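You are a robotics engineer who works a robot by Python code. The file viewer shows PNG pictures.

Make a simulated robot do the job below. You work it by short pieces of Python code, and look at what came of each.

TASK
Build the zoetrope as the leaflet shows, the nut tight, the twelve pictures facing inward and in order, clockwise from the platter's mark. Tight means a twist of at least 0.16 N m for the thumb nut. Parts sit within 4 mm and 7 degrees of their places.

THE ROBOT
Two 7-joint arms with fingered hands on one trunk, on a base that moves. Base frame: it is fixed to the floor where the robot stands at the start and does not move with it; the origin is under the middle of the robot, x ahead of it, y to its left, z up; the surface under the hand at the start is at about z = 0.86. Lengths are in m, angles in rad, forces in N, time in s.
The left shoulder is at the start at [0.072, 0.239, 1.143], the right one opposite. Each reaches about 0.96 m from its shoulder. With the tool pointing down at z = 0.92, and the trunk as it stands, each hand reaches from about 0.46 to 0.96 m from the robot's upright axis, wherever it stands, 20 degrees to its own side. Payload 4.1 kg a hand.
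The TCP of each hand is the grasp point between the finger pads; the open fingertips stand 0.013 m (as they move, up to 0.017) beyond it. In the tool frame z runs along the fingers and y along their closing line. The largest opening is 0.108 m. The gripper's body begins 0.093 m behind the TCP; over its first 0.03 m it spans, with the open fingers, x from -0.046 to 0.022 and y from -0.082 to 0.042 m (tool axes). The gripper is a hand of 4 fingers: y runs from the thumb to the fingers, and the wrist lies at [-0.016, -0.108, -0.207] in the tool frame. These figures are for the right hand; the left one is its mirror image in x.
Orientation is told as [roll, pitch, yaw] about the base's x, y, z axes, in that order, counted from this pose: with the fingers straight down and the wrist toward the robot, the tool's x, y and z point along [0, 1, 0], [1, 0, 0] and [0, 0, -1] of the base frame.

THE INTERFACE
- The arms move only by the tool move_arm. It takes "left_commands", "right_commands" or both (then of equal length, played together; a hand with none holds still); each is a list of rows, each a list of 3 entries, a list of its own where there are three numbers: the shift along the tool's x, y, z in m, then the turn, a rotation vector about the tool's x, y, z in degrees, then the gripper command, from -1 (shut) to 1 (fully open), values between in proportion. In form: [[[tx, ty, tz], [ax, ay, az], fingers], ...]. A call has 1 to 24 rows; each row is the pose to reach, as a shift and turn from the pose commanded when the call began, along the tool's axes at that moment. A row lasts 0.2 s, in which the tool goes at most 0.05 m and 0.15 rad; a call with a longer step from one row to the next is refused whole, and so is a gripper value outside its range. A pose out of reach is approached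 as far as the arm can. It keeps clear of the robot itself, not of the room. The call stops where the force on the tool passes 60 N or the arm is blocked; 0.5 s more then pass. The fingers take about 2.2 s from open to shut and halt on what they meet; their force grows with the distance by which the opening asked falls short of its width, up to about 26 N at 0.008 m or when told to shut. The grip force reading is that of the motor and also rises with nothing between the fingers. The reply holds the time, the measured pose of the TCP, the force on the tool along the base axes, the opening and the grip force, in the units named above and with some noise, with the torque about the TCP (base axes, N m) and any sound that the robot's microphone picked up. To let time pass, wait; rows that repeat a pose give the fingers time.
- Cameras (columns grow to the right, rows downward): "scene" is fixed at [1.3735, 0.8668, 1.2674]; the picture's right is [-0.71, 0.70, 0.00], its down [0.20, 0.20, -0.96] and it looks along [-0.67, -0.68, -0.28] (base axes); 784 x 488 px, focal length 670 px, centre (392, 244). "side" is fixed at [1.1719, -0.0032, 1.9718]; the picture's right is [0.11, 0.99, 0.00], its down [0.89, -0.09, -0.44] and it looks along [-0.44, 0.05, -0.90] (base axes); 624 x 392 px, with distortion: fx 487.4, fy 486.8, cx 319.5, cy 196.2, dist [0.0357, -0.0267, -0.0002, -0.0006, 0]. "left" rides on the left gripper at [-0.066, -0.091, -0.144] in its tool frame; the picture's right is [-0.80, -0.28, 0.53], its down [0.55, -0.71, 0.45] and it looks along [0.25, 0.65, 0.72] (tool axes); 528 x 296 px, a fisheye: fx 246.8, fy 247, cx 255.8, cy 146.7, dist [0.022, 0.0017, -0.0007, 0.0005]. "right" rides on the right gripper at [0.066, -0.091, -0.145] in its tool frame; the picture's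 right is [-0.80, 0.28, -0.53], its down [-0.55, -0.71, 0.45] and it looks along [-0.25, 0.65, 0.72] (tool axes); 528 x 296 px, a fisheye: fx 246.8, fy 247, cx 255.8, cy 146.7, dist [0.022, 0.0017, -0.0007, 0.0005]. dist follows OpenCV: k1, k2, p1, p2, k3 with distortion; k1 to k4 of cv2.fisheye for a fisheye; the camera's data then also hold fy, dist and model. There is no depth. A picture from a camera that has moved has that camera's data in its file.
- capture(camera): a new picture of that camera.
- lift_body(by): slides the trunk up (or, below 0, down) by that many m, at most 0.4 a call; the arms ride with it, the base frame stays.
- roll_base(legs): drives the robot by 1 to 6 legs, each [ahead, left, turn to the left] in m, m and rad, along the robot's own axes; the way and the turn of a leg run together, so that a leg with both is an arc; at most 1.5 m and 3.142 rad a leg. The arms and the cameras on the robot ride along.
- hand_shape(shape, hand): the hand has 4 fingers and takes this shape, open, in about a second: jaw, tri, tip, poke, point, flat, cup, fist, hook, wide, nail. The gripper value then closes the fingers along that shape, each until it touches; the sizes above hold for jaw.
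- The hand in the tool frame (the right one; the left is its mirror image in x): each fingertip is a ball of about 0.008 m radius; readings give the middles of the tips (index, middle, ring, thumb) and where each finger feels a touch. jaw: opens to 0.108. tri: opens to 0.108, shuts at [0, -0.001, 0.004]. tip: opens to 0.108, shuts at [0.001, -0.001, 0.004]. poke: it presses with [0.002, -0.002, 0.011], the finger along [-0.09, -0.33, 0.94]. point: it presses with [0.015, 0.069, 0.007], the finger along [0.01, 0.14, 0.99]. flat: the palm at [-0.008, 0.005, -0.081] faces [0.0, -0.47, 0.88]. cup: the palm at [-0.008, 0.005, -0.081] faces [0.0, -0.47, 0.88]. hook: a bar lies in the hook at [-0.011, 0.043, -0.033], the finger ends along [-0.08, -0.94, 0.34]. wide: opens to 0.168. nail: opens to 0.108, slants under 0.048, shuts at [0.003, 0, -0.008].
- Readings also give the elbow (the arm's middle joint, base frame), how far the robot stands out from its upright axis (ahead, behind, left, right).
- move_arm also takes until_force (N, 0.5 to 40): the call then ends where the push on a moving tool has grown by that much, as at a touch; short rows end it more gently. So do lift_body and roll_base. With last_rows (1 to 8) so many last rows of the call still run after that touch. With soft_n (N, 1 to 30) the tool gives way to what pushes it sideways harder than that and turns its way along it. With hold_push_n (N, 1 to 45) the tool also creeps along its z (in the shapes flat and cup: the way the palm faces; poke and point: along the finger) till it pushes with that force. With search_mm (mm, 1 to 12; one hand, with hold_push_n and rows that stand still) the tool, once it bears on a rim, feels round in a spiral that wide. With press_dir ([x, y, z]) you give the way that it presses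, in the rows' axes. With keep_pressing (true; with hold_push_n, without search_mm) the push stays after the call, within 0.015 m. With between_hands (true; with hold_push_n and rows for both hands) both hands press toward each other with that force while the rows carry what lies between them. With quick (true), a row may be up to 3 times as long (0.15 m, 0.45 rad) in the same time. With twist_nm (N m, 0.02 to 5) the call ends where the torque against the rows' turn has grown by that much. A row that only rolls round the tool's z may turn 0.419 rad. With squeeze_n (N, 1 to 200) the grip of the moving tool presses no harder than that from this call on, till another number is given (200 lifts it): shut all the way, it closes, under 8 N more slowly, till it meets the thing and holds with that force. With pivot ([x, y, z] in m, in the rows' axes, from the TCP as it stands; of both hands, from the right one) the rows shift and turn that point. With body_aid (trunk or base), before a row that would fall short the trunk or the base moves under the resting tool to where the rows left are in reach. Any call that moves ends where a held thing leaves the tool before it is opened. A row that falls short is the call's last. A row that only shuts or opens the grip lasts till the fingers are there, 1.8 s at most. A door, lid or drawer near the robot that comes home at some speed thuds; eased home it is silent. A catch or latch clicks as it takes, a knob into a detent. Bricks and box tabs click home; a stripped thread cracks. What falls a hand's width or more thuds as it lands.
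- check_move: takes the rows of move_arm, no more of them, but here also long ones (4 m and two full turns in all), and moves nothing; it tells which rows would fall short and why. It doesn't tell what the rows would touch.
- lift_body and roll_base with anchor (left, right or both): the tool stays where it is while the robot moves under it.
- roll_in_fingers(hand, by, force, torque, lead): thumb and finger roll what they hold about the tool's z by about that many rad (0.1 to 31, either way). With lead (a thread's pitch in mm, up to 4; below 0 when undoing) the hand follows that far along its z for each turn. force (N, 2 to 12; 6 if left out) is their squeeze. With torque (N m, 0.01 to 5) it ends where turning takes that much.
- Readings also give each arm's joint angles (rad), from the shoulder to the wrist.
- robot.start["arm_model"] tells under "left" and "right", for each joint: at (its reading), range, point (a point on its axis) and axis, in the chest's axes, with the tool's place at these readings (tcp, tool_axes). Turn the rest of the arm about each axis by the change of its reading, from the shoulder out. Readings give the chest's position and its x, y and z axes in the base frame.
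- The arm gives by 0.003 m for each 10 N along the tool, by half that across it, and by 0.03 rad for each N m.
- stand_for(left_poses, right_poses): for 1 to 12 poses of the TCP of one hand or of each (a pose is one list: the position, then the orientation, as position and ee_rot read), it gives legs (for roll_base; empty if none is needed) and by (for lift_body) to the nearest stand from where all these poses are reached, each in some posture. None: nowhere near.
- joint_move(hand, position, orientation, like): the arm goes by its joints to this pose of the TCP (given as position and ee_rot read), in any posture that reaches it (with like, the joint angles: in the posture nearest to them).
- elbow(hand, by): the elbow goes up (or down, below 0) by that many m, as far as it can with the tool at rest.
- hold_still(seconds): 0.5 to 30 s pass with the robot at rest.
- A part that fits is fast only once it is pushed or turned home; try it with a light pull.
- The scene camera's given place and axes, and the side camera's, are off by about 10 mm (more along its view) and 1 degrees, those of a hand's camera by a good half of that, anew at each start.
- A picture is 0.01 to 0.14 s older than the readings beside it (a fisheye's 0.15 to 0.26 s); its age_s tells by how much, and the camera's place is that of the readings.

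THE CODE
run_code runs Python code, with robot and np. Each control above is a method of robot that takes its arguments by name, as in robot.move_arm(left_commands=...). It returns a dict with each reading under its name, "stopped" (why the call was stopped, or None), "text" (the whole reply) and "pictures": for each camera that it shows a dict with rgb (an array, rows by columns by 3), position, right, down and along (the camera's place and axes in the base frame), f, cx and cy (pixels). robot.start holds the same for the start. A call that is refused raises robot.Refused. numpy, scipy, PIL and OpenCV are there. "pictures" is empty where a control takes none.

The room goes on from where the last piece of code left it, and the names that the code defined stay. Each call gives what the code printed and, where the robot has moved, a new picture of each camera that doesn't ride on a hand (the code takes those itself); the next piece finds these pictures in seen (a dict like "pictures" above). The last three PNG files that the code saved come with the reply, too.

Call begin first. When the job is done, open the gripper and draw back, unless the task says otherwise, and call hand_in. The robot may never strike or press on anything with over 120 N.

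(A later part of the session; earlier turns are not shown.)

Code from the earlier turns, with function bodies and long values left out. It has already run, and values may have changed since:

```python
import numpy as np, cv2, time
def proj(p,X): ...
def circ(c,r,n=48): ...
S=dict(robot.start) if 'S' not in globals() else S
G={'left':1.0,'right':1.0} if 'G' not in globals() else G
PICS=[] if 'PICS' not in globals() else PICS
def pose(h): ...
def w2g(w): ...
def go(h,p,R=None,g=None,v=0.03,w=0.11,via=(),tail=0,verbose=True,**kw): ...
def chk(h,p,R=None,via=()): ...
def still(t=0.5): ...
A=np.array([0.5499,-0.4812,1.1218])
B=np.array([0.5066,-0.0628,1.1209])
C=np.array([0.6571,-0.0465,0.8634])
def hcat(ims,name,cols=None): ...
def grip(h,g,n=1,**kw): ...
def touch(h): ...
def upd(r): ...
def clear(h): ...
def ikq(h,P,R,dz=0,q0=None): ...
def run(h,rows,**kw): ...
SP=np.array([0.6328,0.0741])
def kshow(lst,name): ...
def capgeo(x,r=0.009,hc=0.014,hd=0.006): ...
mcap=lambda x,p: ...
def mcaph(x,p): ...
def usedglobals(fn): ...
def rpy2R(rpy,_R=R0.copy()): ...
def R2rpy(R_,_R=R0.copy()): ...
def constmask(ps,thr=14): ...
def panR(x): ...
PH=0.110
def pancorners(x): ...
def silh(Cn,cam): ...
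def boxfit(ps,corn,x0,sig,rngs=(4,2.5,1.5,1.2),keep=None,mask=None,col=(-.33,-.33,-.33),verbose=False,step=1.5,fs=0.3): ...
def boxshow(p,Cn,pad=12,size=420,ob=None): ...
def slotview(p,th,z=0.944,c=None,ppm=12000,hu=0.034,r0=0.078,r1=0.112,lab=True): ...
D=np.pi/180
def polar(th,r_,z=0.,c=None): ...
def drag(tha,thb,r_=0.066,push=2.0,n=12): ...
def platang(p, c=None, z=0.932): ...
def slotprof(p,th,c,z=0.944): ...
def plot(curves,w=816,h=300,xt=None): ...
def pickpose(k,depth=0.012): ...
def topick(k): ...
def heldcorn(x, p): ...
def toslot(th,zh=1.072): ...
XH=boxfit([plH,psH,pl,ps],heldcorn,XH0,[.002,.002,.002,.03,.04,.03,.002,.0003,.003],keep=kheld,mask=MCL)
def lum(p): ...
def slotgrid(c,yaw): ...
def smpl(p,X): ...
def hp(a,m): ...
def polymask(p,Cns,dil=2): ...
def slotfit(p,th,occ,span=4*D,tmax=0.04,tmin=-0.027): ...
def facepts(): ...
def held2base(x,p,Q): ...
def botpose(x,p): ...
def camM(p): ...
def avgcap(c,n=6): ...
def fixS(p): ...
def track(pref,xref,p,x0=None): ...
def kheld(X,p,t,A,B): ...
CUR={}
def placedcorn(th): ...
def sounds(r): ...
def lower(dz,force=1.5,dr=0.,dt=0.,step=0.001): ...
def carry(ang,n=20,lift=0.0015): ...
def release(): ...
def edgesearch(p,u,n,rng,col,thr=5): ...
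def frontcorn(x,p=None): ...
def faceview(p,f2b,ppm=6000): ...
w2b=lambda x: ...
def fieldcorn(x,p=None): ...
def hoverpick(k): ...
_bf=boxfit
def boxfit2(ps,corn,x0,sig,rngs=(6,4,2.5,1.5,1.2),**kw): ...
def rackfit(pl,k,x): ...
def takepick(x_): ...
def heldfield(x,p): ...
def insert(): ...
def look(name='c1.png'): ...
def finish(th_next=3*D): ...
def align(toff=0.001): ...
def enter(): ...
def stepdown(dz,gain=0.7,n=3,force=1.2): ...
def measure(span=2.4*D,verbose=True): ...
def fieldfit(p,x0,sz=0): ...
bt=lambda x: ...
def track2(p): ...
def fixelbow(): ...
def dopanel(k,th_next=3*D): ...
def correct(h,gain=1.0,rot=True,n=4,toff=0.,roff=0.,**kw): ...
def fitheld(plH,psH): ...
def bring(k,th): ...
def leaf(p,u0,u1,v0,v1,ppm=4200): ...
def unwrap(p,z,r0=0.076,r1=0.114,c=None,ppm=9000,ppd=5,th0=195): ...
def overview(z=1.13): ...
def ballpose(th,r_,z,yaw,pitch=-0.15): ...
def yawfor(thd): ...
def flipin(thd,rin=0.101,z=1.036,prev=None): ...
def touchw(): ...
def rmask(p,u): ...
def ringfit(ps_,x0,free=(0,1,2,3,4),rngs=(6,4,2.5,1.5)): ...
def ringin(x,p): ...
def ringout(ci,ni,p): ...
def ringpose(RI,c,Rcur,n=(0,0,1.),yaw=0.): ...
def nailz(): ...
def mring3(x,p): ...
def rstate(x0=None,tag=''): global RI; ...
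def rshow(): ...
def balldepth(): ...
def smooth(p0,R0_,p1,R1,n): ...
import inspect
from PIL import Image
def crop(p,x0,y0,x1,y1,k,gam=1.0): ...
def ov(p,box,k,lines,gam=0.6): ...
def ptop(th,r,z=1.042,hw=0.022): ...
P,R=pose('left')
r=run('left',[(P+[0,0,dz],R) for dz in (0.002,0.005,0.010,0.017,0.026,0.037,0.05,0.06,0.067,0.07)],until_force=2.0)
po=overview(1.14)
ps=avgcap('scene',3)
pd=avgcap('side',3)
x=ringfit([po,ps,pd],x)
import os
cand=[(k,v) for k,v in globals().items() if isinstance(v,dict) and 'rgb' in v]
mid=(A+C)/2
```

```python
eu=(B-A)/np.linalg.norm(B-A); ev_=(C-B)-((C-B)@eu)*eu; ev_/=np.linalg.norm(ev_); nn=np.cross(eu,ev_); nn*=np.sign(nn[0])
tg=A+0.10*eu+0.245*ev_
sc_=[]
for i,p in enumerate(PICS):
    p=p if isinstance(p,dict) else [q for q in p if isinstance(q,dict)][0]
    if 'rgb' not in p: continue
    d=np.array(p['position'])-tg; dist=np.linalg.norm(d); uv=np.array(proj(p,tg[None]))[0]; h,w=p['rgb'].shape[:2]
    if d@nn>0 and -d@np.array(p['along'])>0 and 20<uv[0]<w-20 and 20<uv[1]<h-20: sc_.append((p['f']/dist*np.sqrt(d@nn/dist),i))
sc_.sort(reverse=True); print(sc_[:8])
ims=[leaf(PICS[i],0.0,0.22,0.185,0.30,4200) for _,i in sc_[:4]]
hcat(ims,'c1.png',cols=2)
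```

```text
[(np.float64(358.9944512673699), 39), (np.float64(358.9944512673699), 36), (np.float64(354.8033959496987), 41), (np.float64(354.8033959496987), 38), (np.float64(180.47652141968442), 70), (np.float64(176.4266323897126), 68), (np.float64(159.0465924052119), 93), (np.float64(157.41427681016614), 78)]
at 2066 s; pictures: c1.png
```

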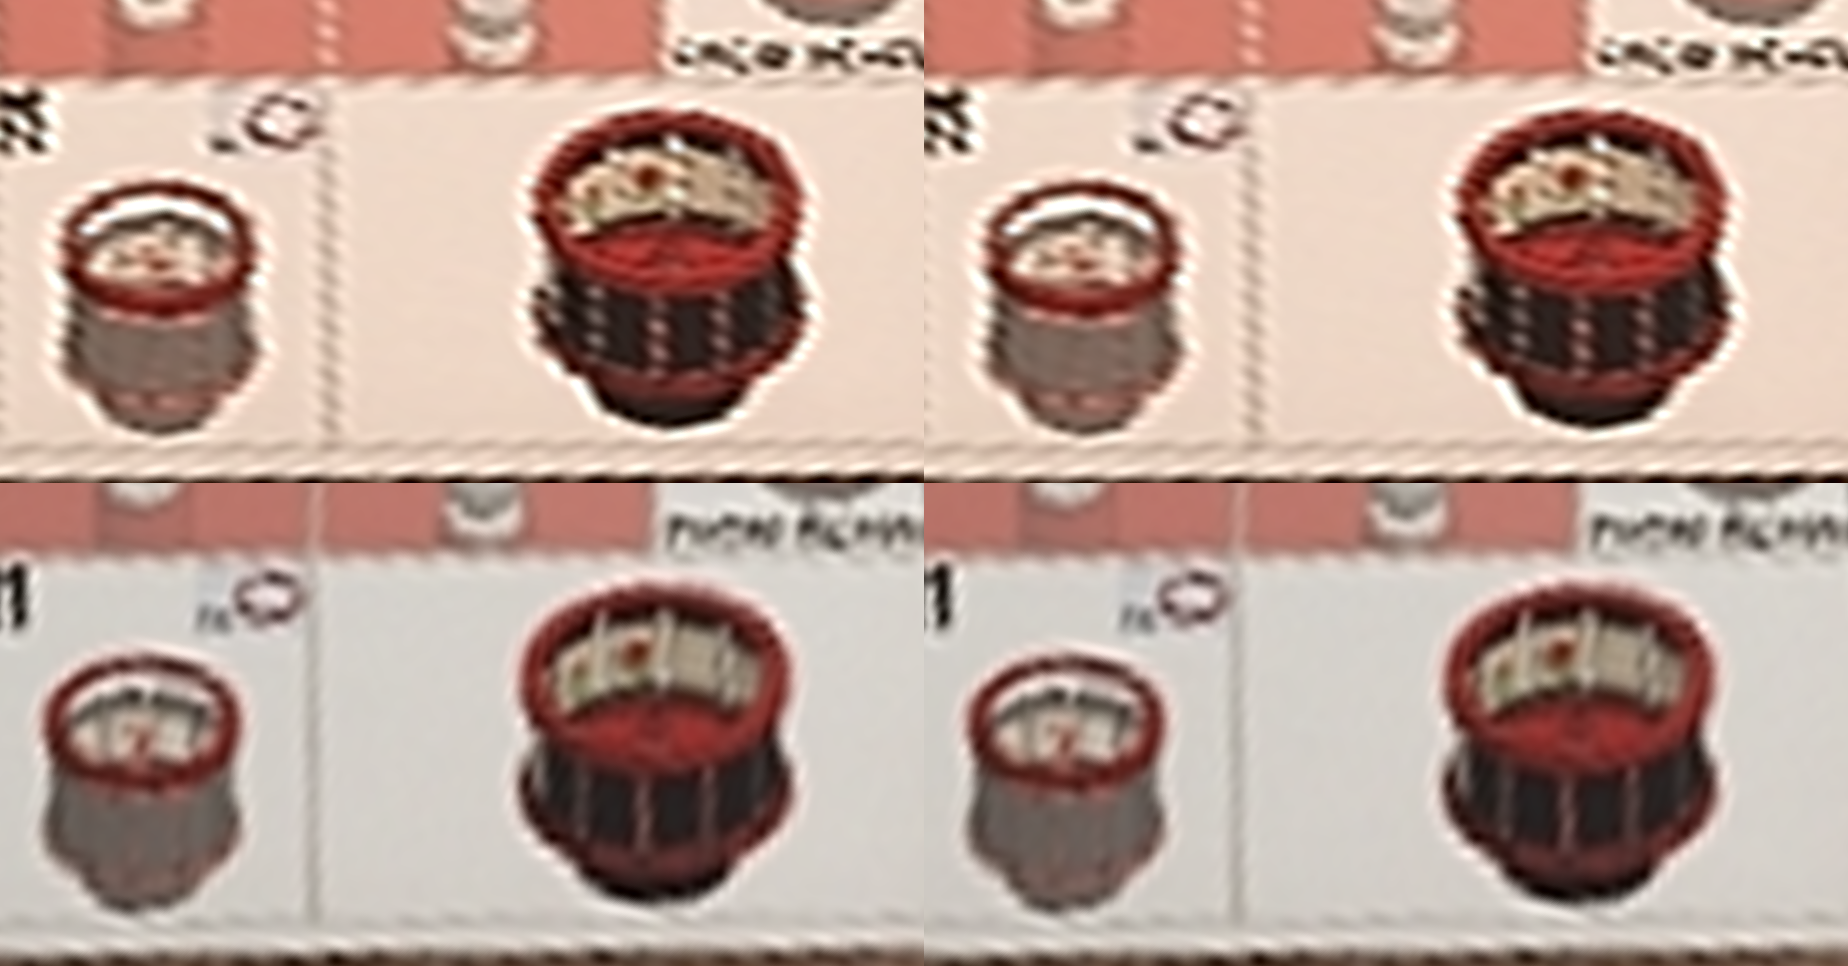

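```python
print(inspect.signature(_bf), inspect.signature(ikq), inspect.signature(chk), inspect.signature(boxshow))
Pt=np.array(po['S']['left_position']); Rt=rpy2R(po['S']['left_ee_rot'])
Mc=np.array([po['right'],po['down'],po['along']]).T
camT=(Rt.T@(np.array(po['position'])-Pt),Rt.T@Mc)
def fakecam(P_,R_):
    q=dict(po); M=R_@camT[1]; q['position']=P_+R_@camT[0]; q['right'],q['down'],q['along']=M.T; return q
for rp in ([0,0.14,0],[0,0.3,0],[0,0.45,0],[0.2,0.3,0],[-0.2,0.3,0],[0,-0.1,0],[0.2,0.45,0]):
    R_=rpy2R(rp); cpos=np.r_[SP[:2],1.25]; P_=cpos-R_@camT[0]; q=fakecam(P_,R_)
    uv=np.array(proj(q,circ(np.r_[SP[:2],1.047],0.1061,24)))
    print(rp,np.round(P_,3),np.round(uv.min(0)),np.round(uv.max(0)))
```

```text
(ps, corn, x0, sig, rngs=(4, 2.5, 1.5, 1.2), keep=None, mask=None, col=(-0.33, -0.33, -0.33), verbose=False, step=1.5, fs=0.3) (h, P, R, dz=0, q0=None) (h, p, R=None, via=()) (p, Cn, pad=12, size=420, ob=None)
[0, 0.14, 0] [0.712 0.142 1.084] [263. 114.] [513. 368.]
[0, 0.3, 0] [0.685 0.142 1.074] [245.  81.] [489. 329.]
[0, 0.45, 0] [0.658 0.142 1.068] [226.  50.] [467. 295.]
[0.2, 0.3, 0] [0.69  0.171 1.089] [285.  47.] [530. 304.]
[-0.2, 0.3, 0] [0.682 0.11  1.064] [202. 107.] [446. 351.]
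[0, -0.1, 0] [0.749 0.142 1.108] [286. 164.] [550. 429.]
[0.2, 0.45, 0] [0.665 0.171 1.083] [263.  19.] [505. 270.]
at 2066 s; pictures: none, as the robot has not moved
```

```python
def topview(rp=(0.08,0.38,0),zc=1.30,dxy=(0,0)):
    R_=rpy2R(list(rp)); P_=np.r_[np.array(SP[:2])+dxy,zc]-R_@camT[0]
    go('left',P_,R_,v=0.02,w=0.08,tail=1,verbose=False); still(0.8); return avgcap('left',5)
R_=rpy2R([0.08,0.38,0]); P_=np.r_[SP[:2],1.30]-R_@camT[0]; print(P_); print(chk('left',P_,R_))
pt=topview()
print(S['left_position'],clear('left').min())
xr=ringfit([pt],x); print(np.round(xr,4))
crop(pt,235,55,485,296,6,0.7).save('c1.png')
```

```text
[0.6728 0.1537 1.1256]
every row is in reach
left fingertips at the last pose, as now bent (base frame): [[0.694, 0.145, 1.111], [0.695, 0.163, 1.113], [0.689, 0.176, 1.186], [0.649, 0.156, 1.133]]
[0.6726, 0.1546, 1.1256] 0.308
[ 0.6328  0.0767  1.0463 -0.0856  0.0011]
at 2069 s; pictures: scene, side, c1.png
```

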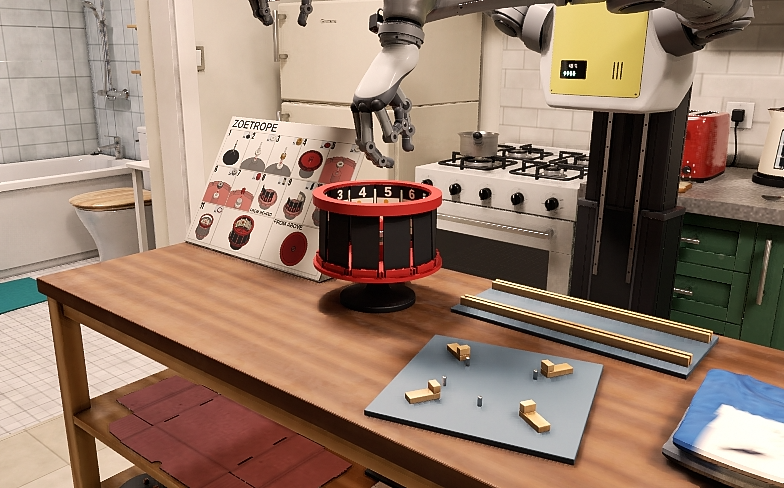

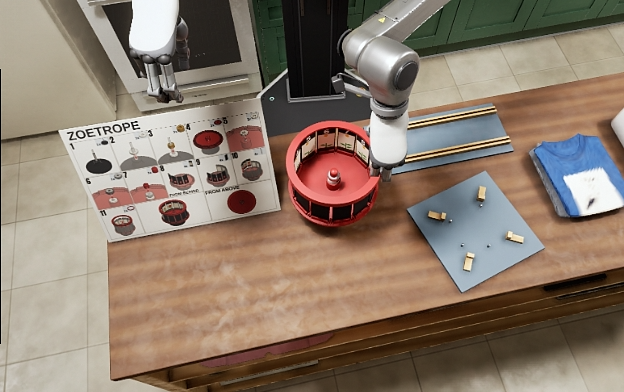

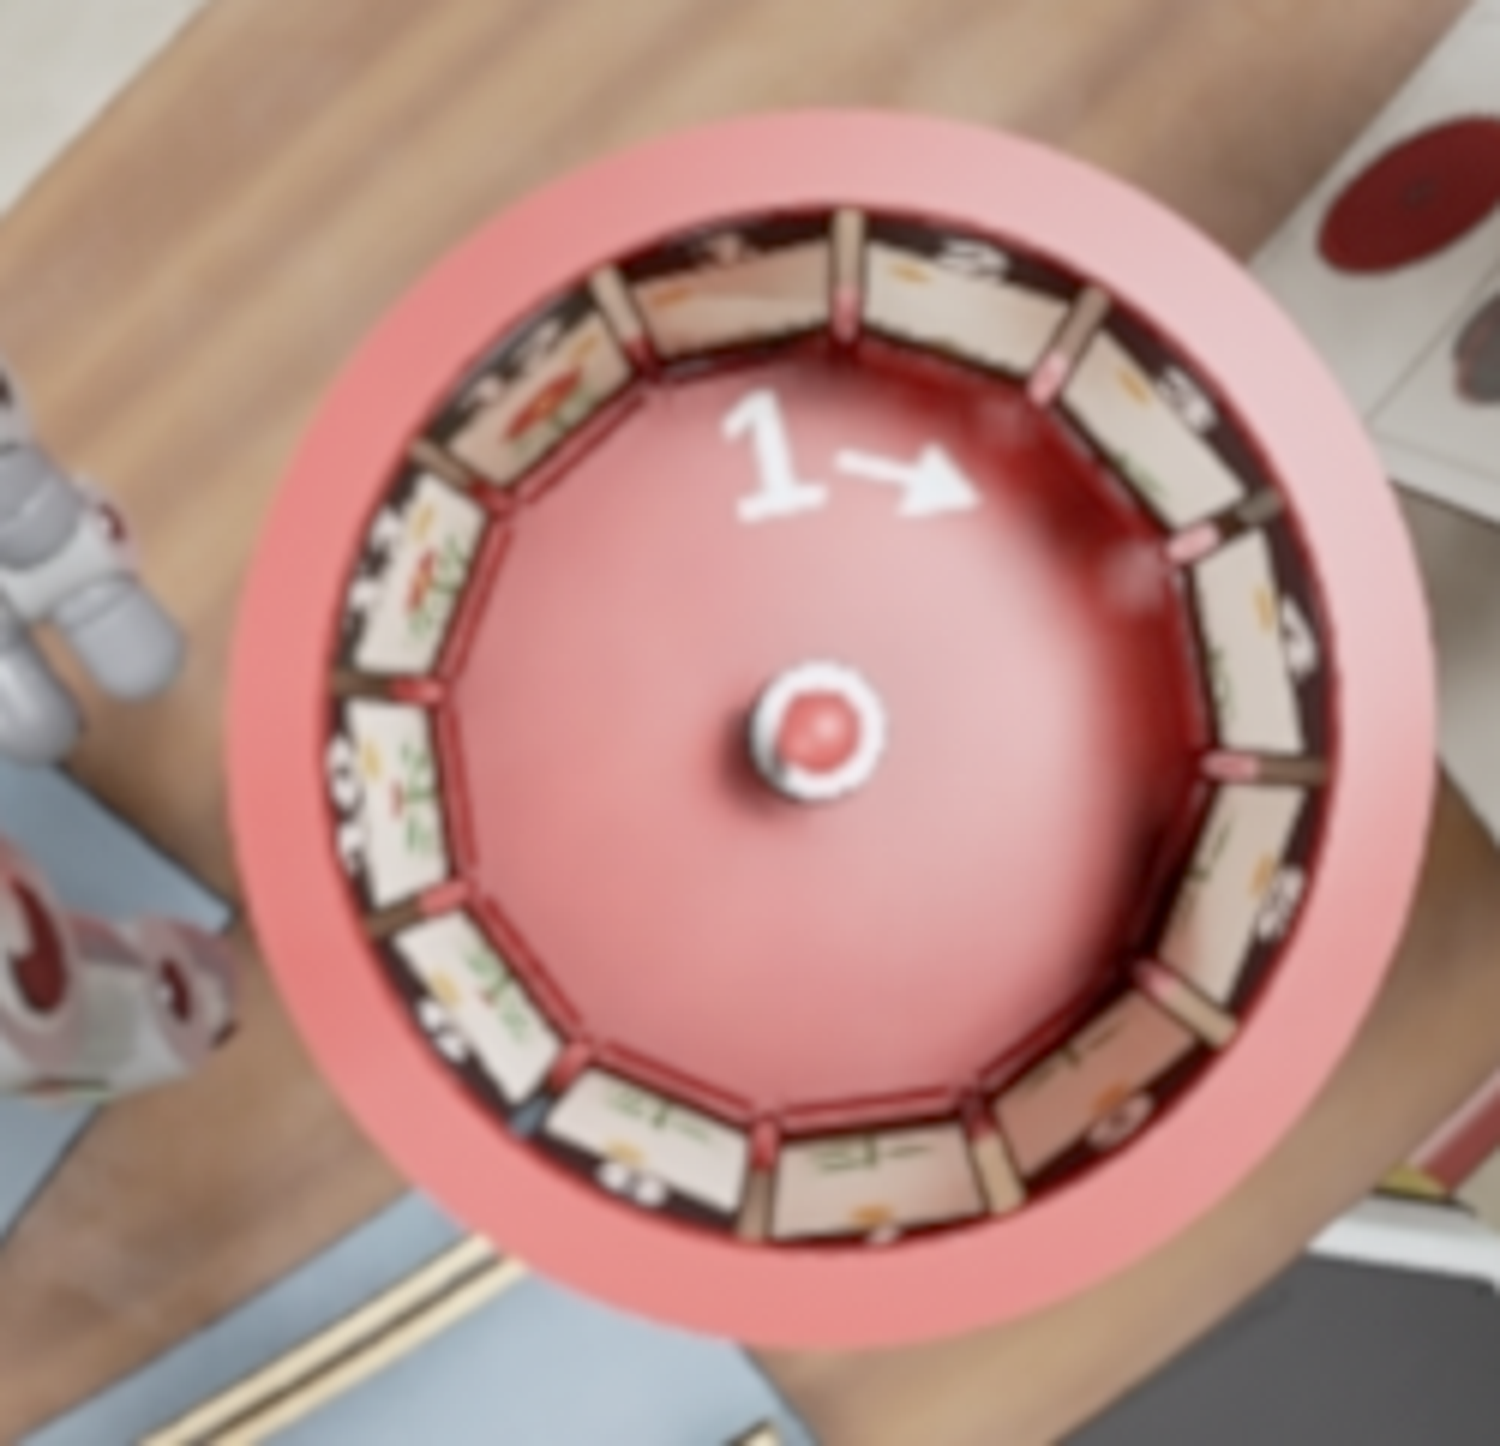

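```python
from scipy.ndimage import map_coordinates, gaussian_filter1d
def gsamp(p,X):
    uv=np.array(proj(p,X.reshape(-1,3))); g=np.array(p['rgb'],float)[...,1]
    return map_coordinates(g,[uv[:,1],uv[:,0]],order=3,mode='nearest').reshape(X.shape[:-1])
def edgeR(p,th,z,r0,r1,sign,ts,c):
    e=np.array([np.cos(th),np.sin(th),0]); t=np.array([-e[1],e[0],0]); rr=np.arange(r0,r1,0.0001)
    X=np.r_[c,z]+rr[None,:,None]*e+np.array(ts)[:,None,None]*t
    g=gaussian_filter1d(gsamp(p,X),4,axis=1,order=1)*sign
    return rr[g.argmax(1)]
def edgeT(p,th,z,r_,c):
    e=np.array([np.cos(th),np.sin(th),0]); t=np.array([-e[1],e[0],0]); out=[]
    for s in (1,-1):
        tt=s*np.arange(0.013,0.0235,0.0001); X=np.r_[c,z]+r_*e+tt[:,None]*t
        g=-gaussian_filter1d(gsamp(p,X),4,order=1); out.append(tt[g.argmax()])
    return out
def leans(p,th12=5.,show_=True):
    xr=ringfit([p],np.r_[SP[:2],1.047,0,0],free=(0,1,2)); c=xr[:2]; dz=xr[2]-1.047
    res=[]
    for k in range(1,13):
        th=(th12-30*k)*D; ts=np.r_[-0.017:-0.0115:0.001,0.012:0.0175:0.001]
        for it in range(2):
            a=edgeR(p,th,1.0182+dz,0.084,0.1,-1,ts,c); b=edgeR(p,th,0.9542+dz,0.088,0.099,1,ts,c)
            rt=(np.median(a[:6])+np.median(a[6:]))/2; rb=(np.median(b[:6])+np.median(b[6:]))/2
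            t1=edgeT(p,th,0.986+dz,(rt+rb)/2,c); th+=np.mean(t1)/0.093
        res.append([k,(th/D)%360,rt*1e3,rb*1e3,np.degrees((rt-rb)/0.064),(t1[0]-t1[1])*1e3])
    res=np.array(res)
    if show_: print('ring',np.round(xr,4)); print(np.round(res,1))
    return xr,res
xr,res=leans(pt)
unwrap(pt,1.0182+xr[2]-1.047,0.07,0.11,c=xr[:2]).save('c1.png')
unwrap(pt,0.9542+xr[2]-1.047,0.075,0.115,c=xr[:2]).save('c2.png')
```

```text
ring [0.6327 0.0727 1.046  0.     0.    ]
[[  1.  335.4  89.1  91.2  -1.9  39.3]
 [  2.  305.   88.7  90.9  -1.9  39.6]
 [  3.  274.7  88.6  90.9  -2.1  40.3]
 [  4.  244.7  88.6  91.1  -2.3  40.5]
 [  5.  214.9  90.1  92.1  -1.7  39.9]
 [  6.  184.8  90.3  92.4  -1.9  39.2]
 [  7.  154.8  93.9  94.   -0.1  40.1]
 [  8.  125.2  90.   92.6  -2.3  41.3]
 [  9.   95.5  89.8  92.5  -2.5  41.4]
 [ 10.   65.6  90.6  92.3  -1.5  40.8]
 [ 11.   35.7  90.   92.1  -1.9  40.9]
 [ 12.    6.1  88.4  91.5  -2.7  40. ]]
at 2069 s; pictures: c1.png, c2.png
```

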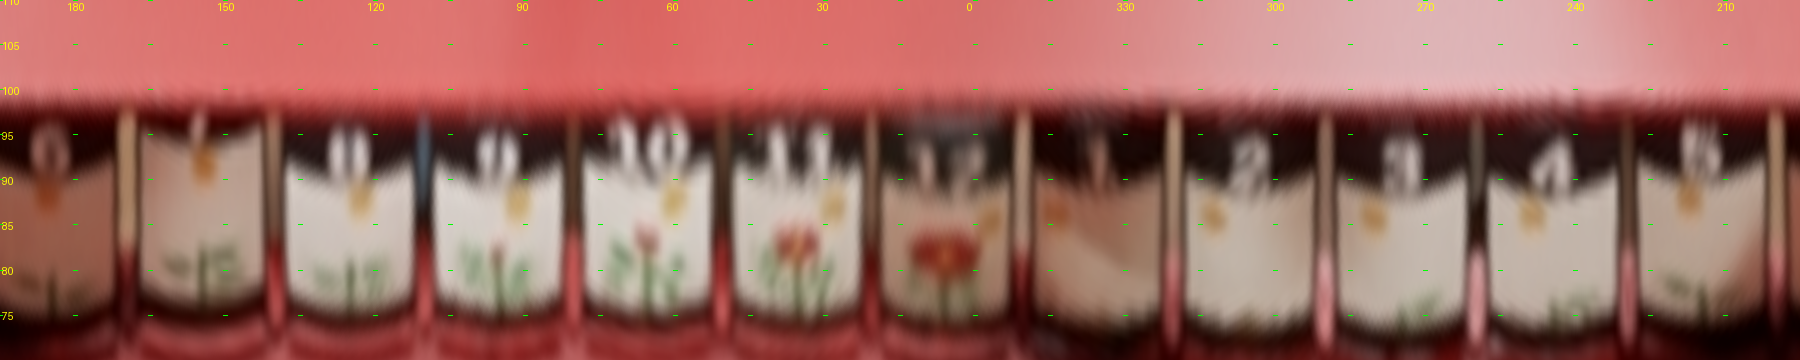

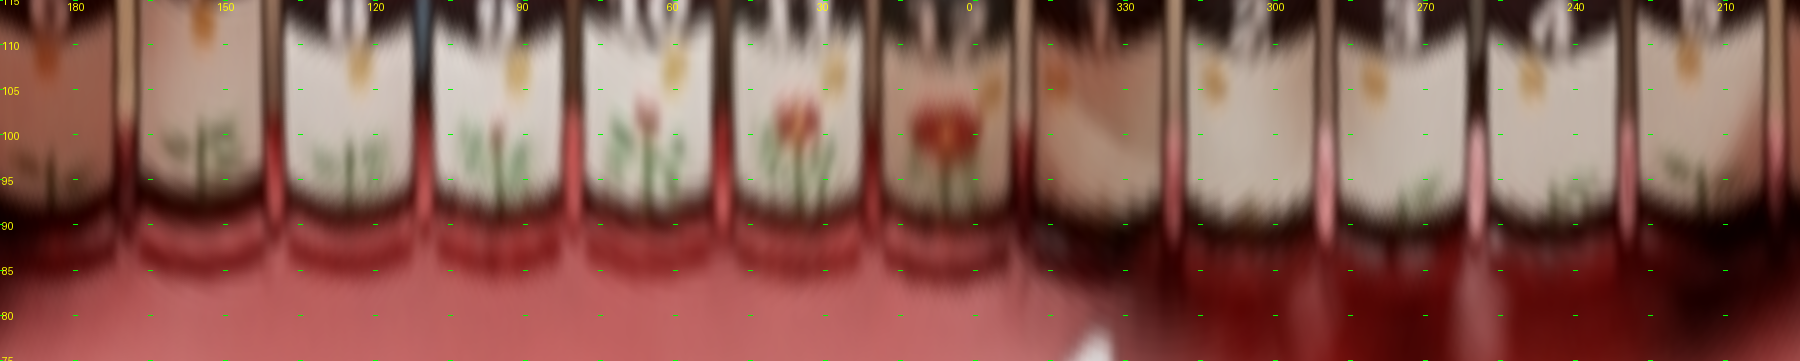

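```python
print([ (np.round(j['range'],2).tolist()) for j in robot.start['arm_model']['left']['joints']] if 'joints' in robot.start['arm_model']['left'] else robot.start['arm_model']['left'].keys())
print(S['left_joint angles'],S['chest position'],S['trunk travel left (down, up)'])
bF=np.array([-0.001,0.031,0.004]); bT=np.array([0.001,-0.031,0.003])
def pokepose(thd,r_,z,yaw,pitch,b,toff=0.):
    R_=rpy2R([0,pitch,yaw]); th=thd*D; return polar(th,r_,z)+toff*np.array([-np.sin(th),np.cos(th),0])-R_@b,R_
for thd,yaw,pitch,b in [(215,0.1,-0.35,bF),(215,0.35,-0.35,bF),(185,0.0,-0.35,bF),(125,-0.96,-0.35,bF),(95,-1.48,-0.35,bF),(95,-1.1,-0.35,bF),(65,-1.5,-0.35,bF),(65,-2.0,-0.35,bF),(65,0.5,0,bT),(35,0.6,0,bT),(35,0.1,0,bT),(5,0,0,bT),(335,-0.43,0,bT),(305,-0.96,0,bT),(275,-1.1,0,bT),(275,-1.48,0,bT),(245,-1.48,0,bT)]:
    P_,R_=pokepose(thd,0.085,1.02,yaw,pitch,b)
    o=ikq('left',P_,R_)
    print(thd,yaw,pitch,[np.round(a,2) if not np.isscalar(a) else round(float(a),3) for a in o] if isinstance(o,tuple) else np.round(o,2))
```

```text
dict_keys(['at', 'range', 'point', 'axis', 'slides', 'tcp', 'tool_axes'])
[1.583, 0.466, -1.471, 1.091, 1.47, -1.328, 0.937] [-0.0998, 0.1012, 1.3361] [-0.841, 0.099]
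215 0.1 -0.35 [array([ 1.23,  0.34, -1.64,  1.77,  0.22, -1.63,  1.98]), 0.0]
215 0.35 -0.35 [array([ 1.3 ,  0.22, -1.67,  1.66,  0.42, -1.8 ,  2.18]), 0.0]
185 0.0 -0.35 [array([ 1.13,  0.48, -1.6 ,  1.92,  0.1 , -1.57,  1.87]), 0.0]
125 -0.96 -0.35 [array([ 0.92,  0.9 , -1.26,  1.84,  0.79, -0.39,  0.46]), 0.0]
95 -1.48 -0.35 [array([ 0.94,  0.61, -0.72,  1.22,  1.86, -1.1 , -1.06]), 0.0]
95 -1.1 -0.35 [array([ 0.98,  0.85, -1.13,  1.63,  1.55, -0.48, -0.35]), 0.0]
65 -1.5 -0.35 [array([ 1.08,  0.47, -0.69,  0.85,  1.89, -1.21, -1.25]), 0.0]
65 -2.0 -0.35 [array([ 1.27,  0.26, -0.39,  0.36,  1.58, -1.61, -1.76]), 2.896]
65 0.5 0 [array([ 1.38,  0.44, -1.56,  1.26,  0.86, -1.31,  1.8 ]), 0.0]
35 0.6 0 [array([ 1.45,  0.27, -1.63,  0.95,  0.99, -1.26,  1.78]), 0.0]
35 0.1 0 [array([ 1.39,  0.38, -1.56,  1.08,  0.91, -1.  ,  1.38]), 0.0]
5 0 0 [array([ 1.43,  0.25, -1.6 ,  0.87,  1.02, -0.9 ,  1.22]), 0.0]
335 -0.43 0 [array([ 1.44,  0.19, -1.55,  0.79,  1.24, -0.72,  0.68]), 0.0]
305 -0.96 0 [array([ 1.41,  0.13, -1.3 ,  0.73,  1.54, -0.78, -0.15]), 0.0]
275 -1.1 0 [array([ 1.39,  0.22, -1.33,  0.99,  1.49, -0.77, -0.1 ]), 0.0]
275 -1.48 0 [array([ 1.38,  0.09, -1.08,  0.69,  1.69, -1.04, -0.79]), 0.001]
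245 -1.48 0 [array([ 1.32,  0.27, -1.2 ,  1.13,  1.61, -0.94, -0.51]), 0.0]
at 2069 s; pictures: none, as the robot has not moved
```

```python
print(np.round(robot.start['arm_model']['left']['range'],2))
G['left']=w2g(0.056)
P_,R_=pokepose(5,0.066,1.11,0.0,0.0,np.array([0.002,-0.037,0.003]))
go('left',P_,R_,g=G['left'],v=0.02,w=0.08,tail=2,verbose=False)
ft=np.mean([still(0.5)['left_fingertips'] for _ in range(3)],0); print(np.round(ft,4),S['left_gripper_width'])
bT=ft[3].copy()
def ballnow(b):
    P,R=pose('left'); X=P+R@b; d=X[:2]-RCEN
    return round(np.degrees(np.arctan2(d[1],d[0]))%360,1),round(np.hypot(*d)*1e3,1),round(X[2],4)
RCEN=np.array(SP[:2])
P,R=pose('left'); P_,R_=pokepose(5,0.070,1.020,0.0,0.0,bT)
r=run('left',smooth(P,R,P_,R_,12)+[(P_,R_)],until_force=2.0)
print(r['stopped'],ballnow(bT),touch('left'),S['left_contact_force'],S['left_joint angles'])
ps=avgcap('scene',2); pl=avgcap('left',2)
crop(ps,270,100,460,290,6,0.6).save('c1.png'); crop(pl,130,40,430,296,5,0.7).save('c2.png')
```

```text
[[-1.15  2.97]
 [-0.4   2.57]
 [-2.57  2.57]
 [ 0.03  2.51]
 [-2.86  2.86]
 [-2.01  2.01]
 [-3.    3.  ]]
[[-0.0094  0.0355  0.0045]
 [ 0.0087  0.0347  0.004 ]
 [ 0.0271 -0.0089 -0.0597]
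 [ 0.003  -0.0358  0.003 ]] 0.0541
None (np.float64(5.8), np.float64(70.6), np.float64(1.0188)) None [-1.1, 0.2, 0.2] [1.447, 0.271, -1.628, 0.946, 1.028, -0.915, 1.272]
at 2077 s; pictures: scene, side, c1.png, c2.png
```

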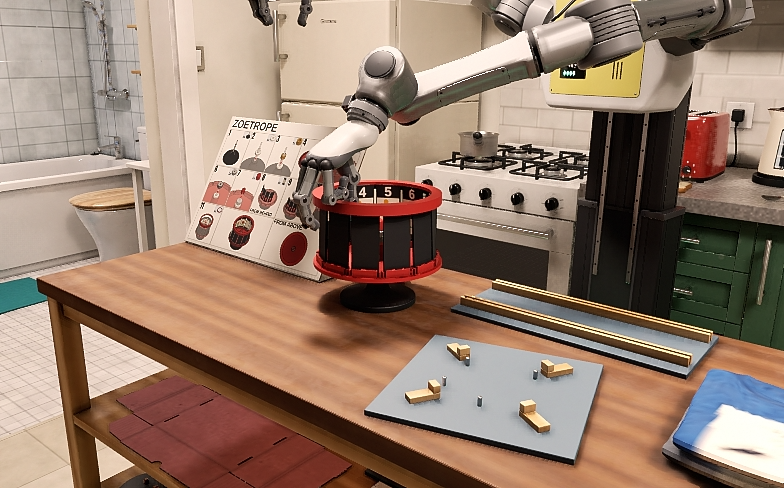

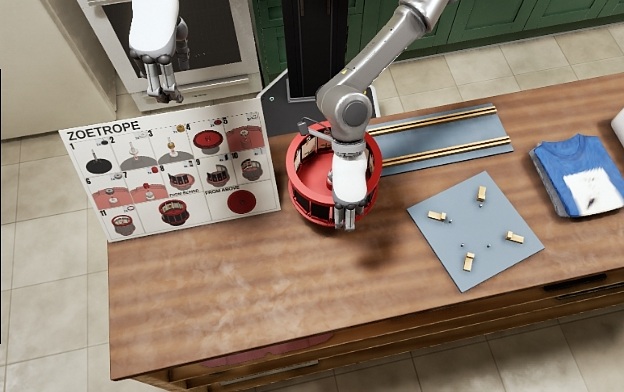

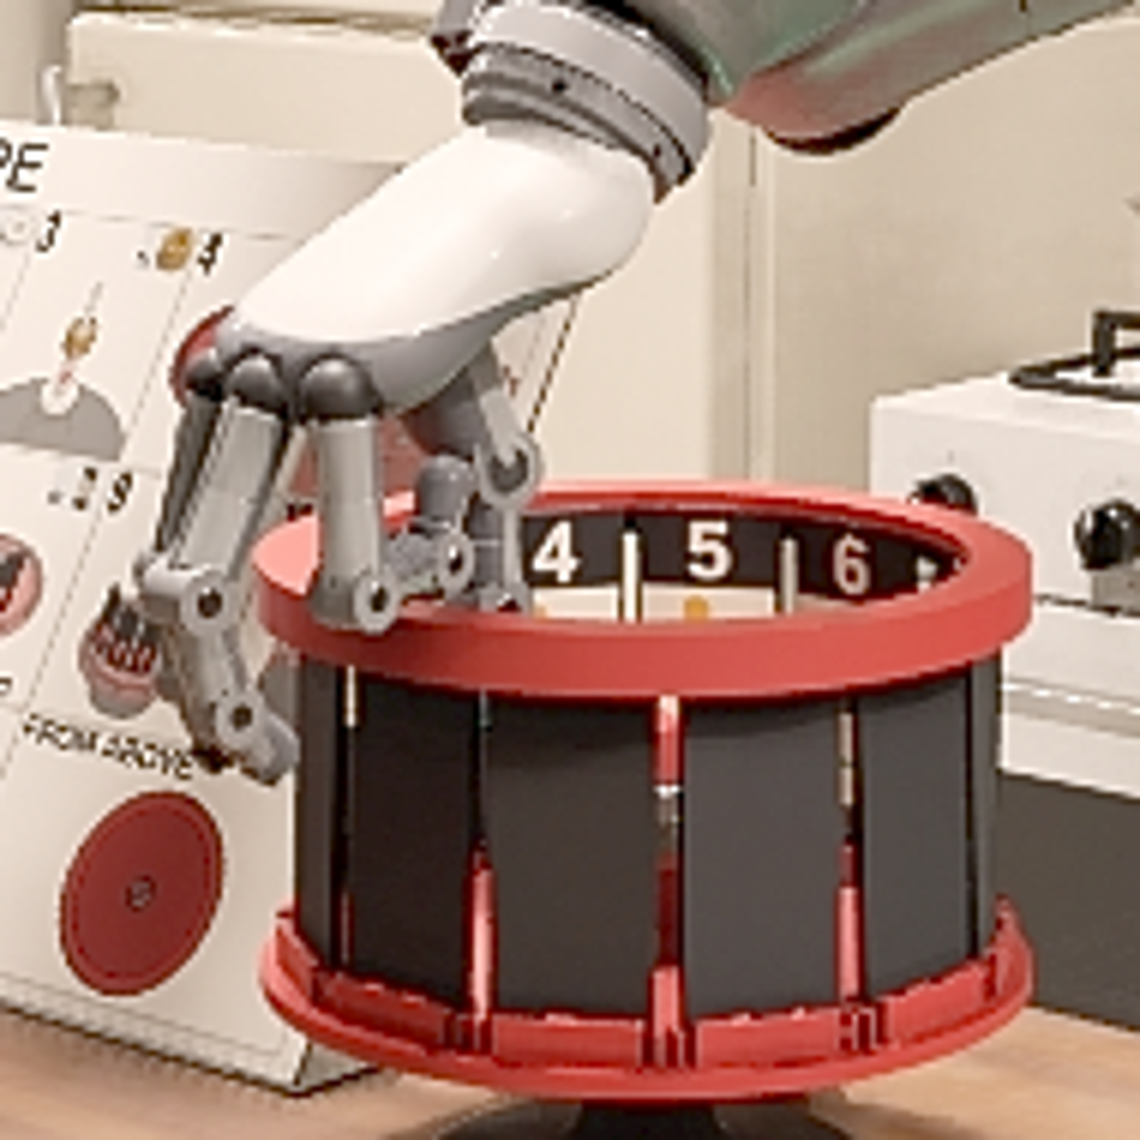

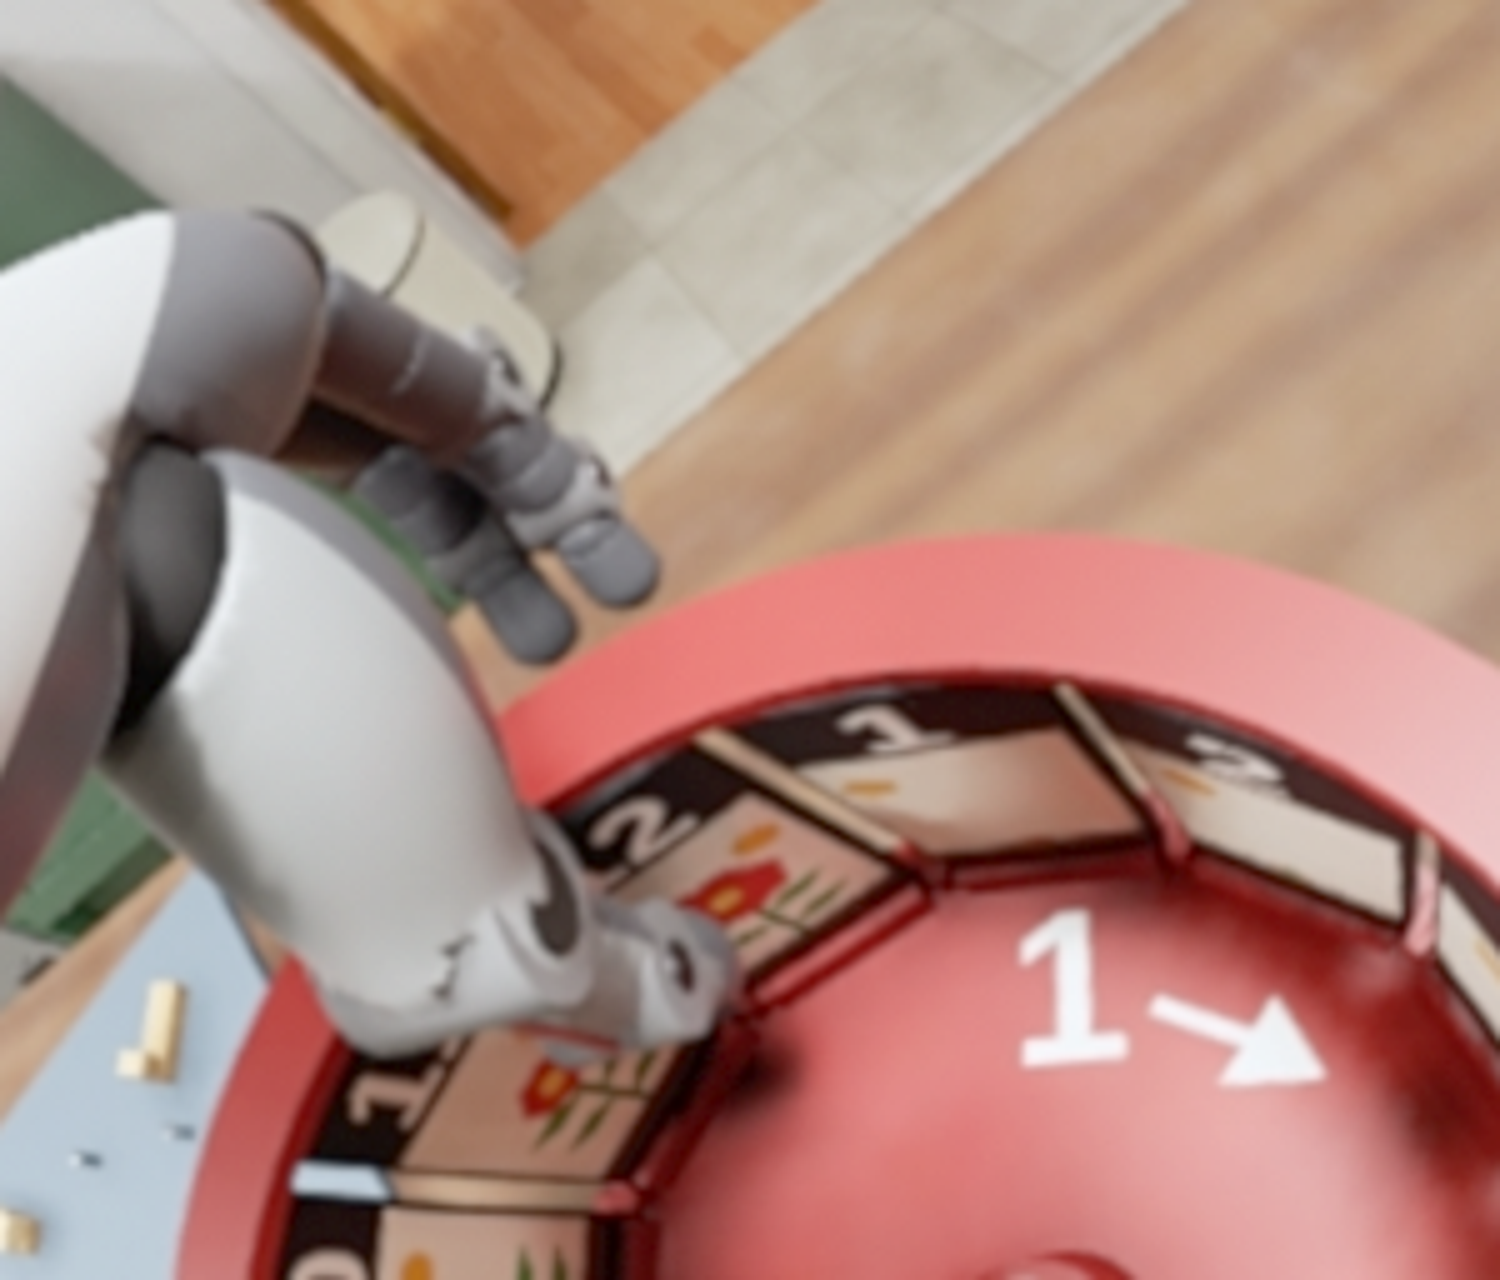

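```python
def ballmean(b,n=3):
    v=[]
    for _ in range(n):
        still(0.5); v.append(ballnow(b))
    return np.round(np.mean(v,0),4)
def radial(thd,dr,n=5,hold=1,uf=1.5):
    P,R=pose('left'); d=R.T@np.array([np.cos(thd*D),np.sin(thd*D),0])*dr
    s_=np.linspace(0,1,n+1)[1:]; s_=s_*s_*(3-2*s_)
    rows=[[list(d*s),[0,0,0],G['left']] for s in list(s_)+[1.]*hold]
    return upd(robot.move_arm(left_commands=rows,**({'until_force':uf} if uf else {})))
def panelR(p,thd,ts=np.r_[-0.017:-0.0115:0.001]):
    xr=ringfit([p],np.r_[SP[:2],1.047,0,0],free=(0,1)); 
    return xr,[round(np.median(edgeR(p,t*D,1.0182,0.084,0.1,-1,ts,xr[:2]))*1e3,1) for t in thd]
print(ballmean(bT),panelR(pl,[5,335,305]))
r=radial(5,0.009); print(r['stopped'],ballmean(bT),touch('left')); pl=avgcap('left',2); print(panelR(pl,[5,335,305]))
r=radial(5,0.003); print(r['stopped'],ballmean(bT),touch('left')); pl=avgcap('left',2); print(panelR(pl,[5,335,305]))
crop(pl,130,40,430,296,5,0.7).save('c2.png')
```

```text
[ 4.4667 69.2667  1.0181] (array([0.6333, 0.0717, 1.047 , 0.    , 0.    ]), [np.float64(88.0), np.float64(89.2), np.float64(89.1)])
None [ 4.7667 77.5     1.0189] None
(array([0.6335, 0.073 , 1.047 , 0.    , 0.    ]), [np.float64(88.2), np.float64(89.0), np.float64(88.8)])
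None [ 5.     81.7     1.0196] None
(array([0.6341, 0.0731, 1.047 , 0.    , 0.    ]), [np.float64(89.8), np.float64(88.5), np.float64(88.7)])
at 2084 s; pictures: scene, side, c2.png
```

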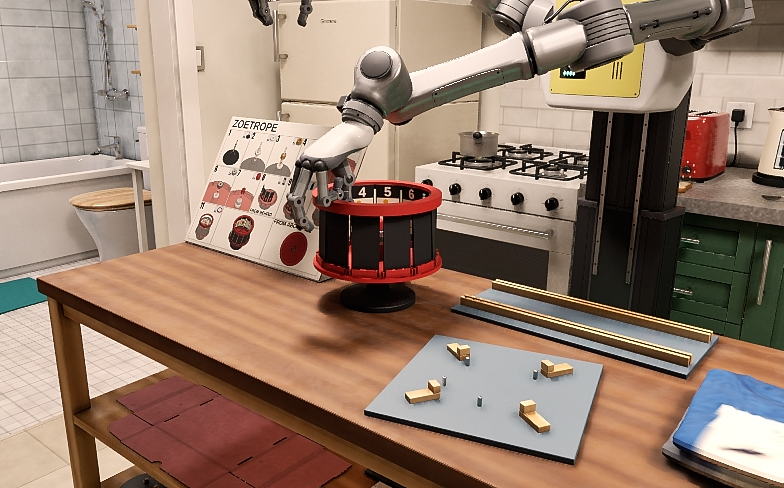

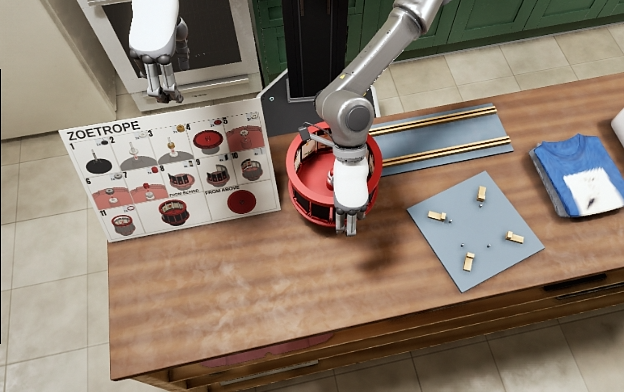

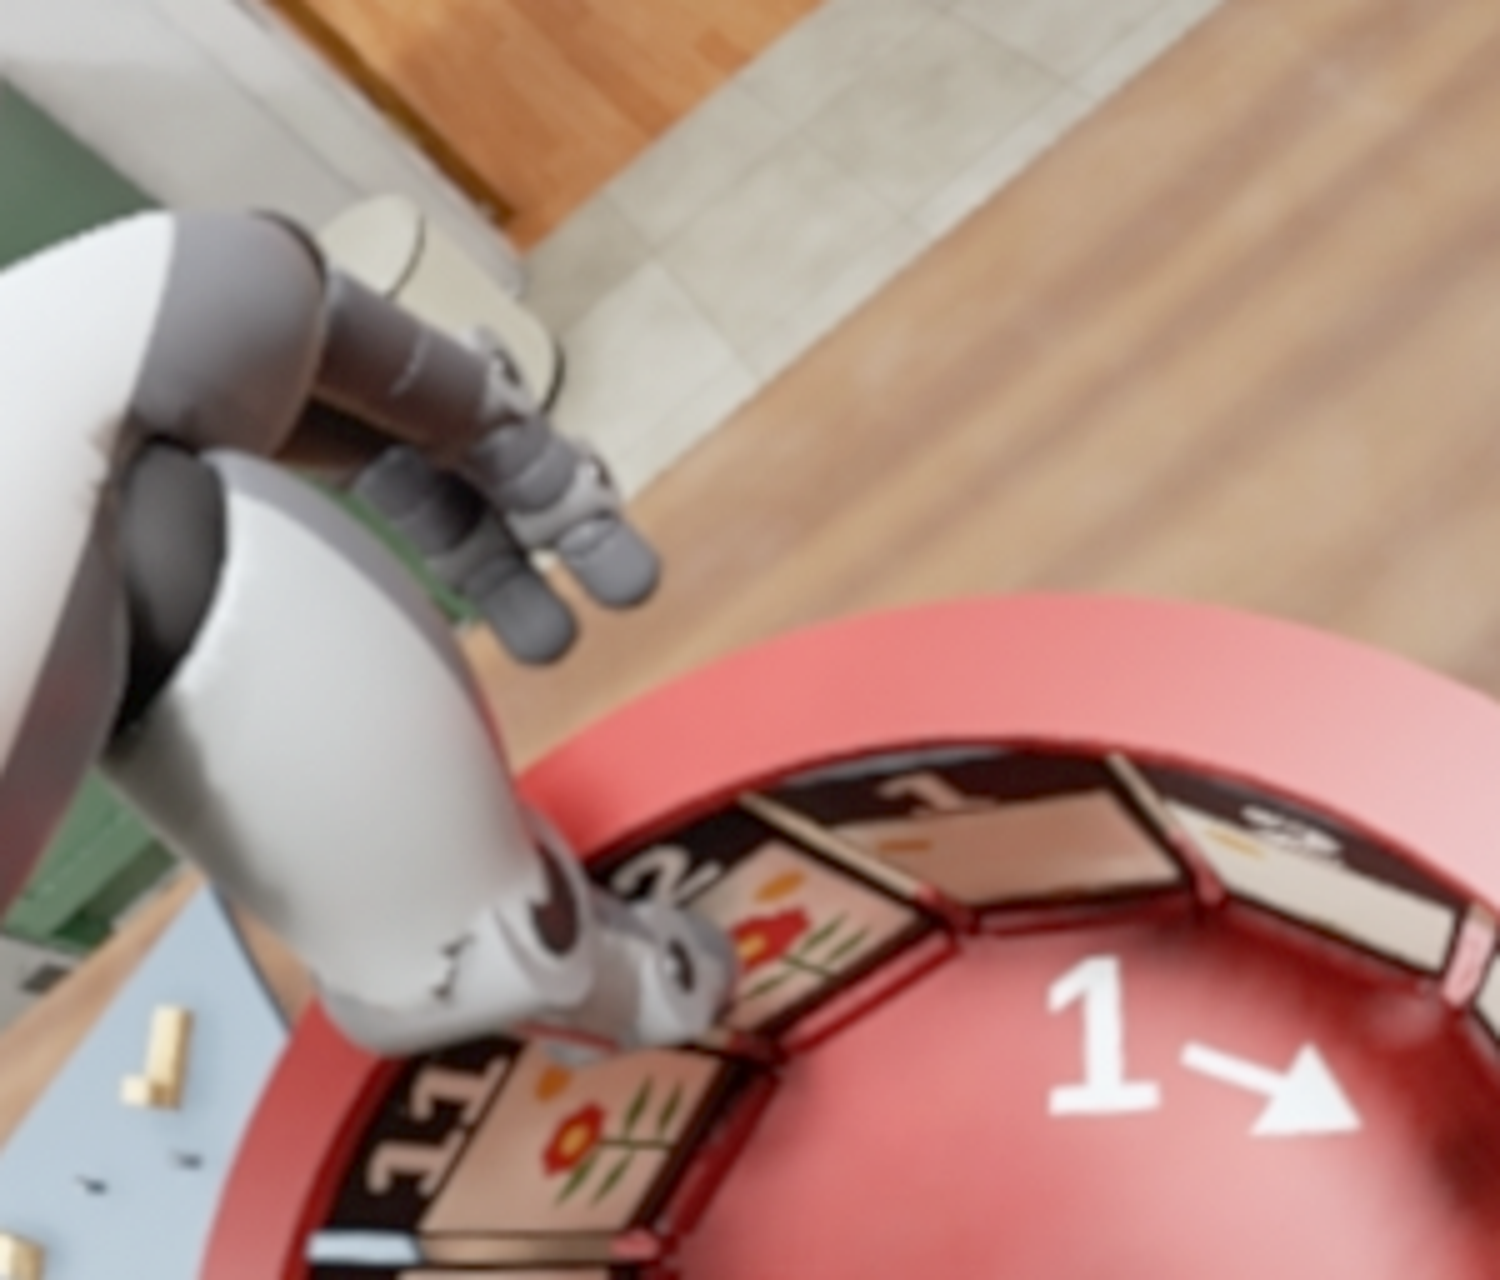

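```python
r=radial(5,0.0033); print(r['stopped'],ballmean(bT),touch('left')); pl=avgcap('left',2); print(panelR(pl,[5,335,305]))
r=radial(5,-0.013,n=8); print(r['stopped'],ballmean(bT),touch('left')); pl=avgcap('left',2); print(panelR(pl,[5,335,305]))
still(2.0); pl=avgcap('left',2); print(panelR(pl,[5,335,305]))
print(np.round(ringfit([avgcap('scene',3),avgcap('side',3)],x),4))
crop(pl,130,40,430,296,5,0.7).save('c2.png')
```

```text
None [ 5.3    85.3     1.0186] None
(array([0.6351, 0.0725, 1.047 , 0.    , 0.    ]), [np.float64(93.0), np.float64(88.2), np.float64(88.5)])
None [ 4.9    71.2667  1.0178] None
(array([0.6343, 0.0729, 1.047 , 0.    , 0.    ]), [np.float64(93.1), np.float64(88.2), np.float64(88.5)])
(array([0.6342, 0.0729, 1.047 , 0.    , 0.    ]), [np.float64(93.1), np.float64(88.2), np.float64(88.5)])
[ 0.6339  0.074   1.0467 -0.0055  0.006 ]
at 2093 s; pictures: scene, side, c2.png
```

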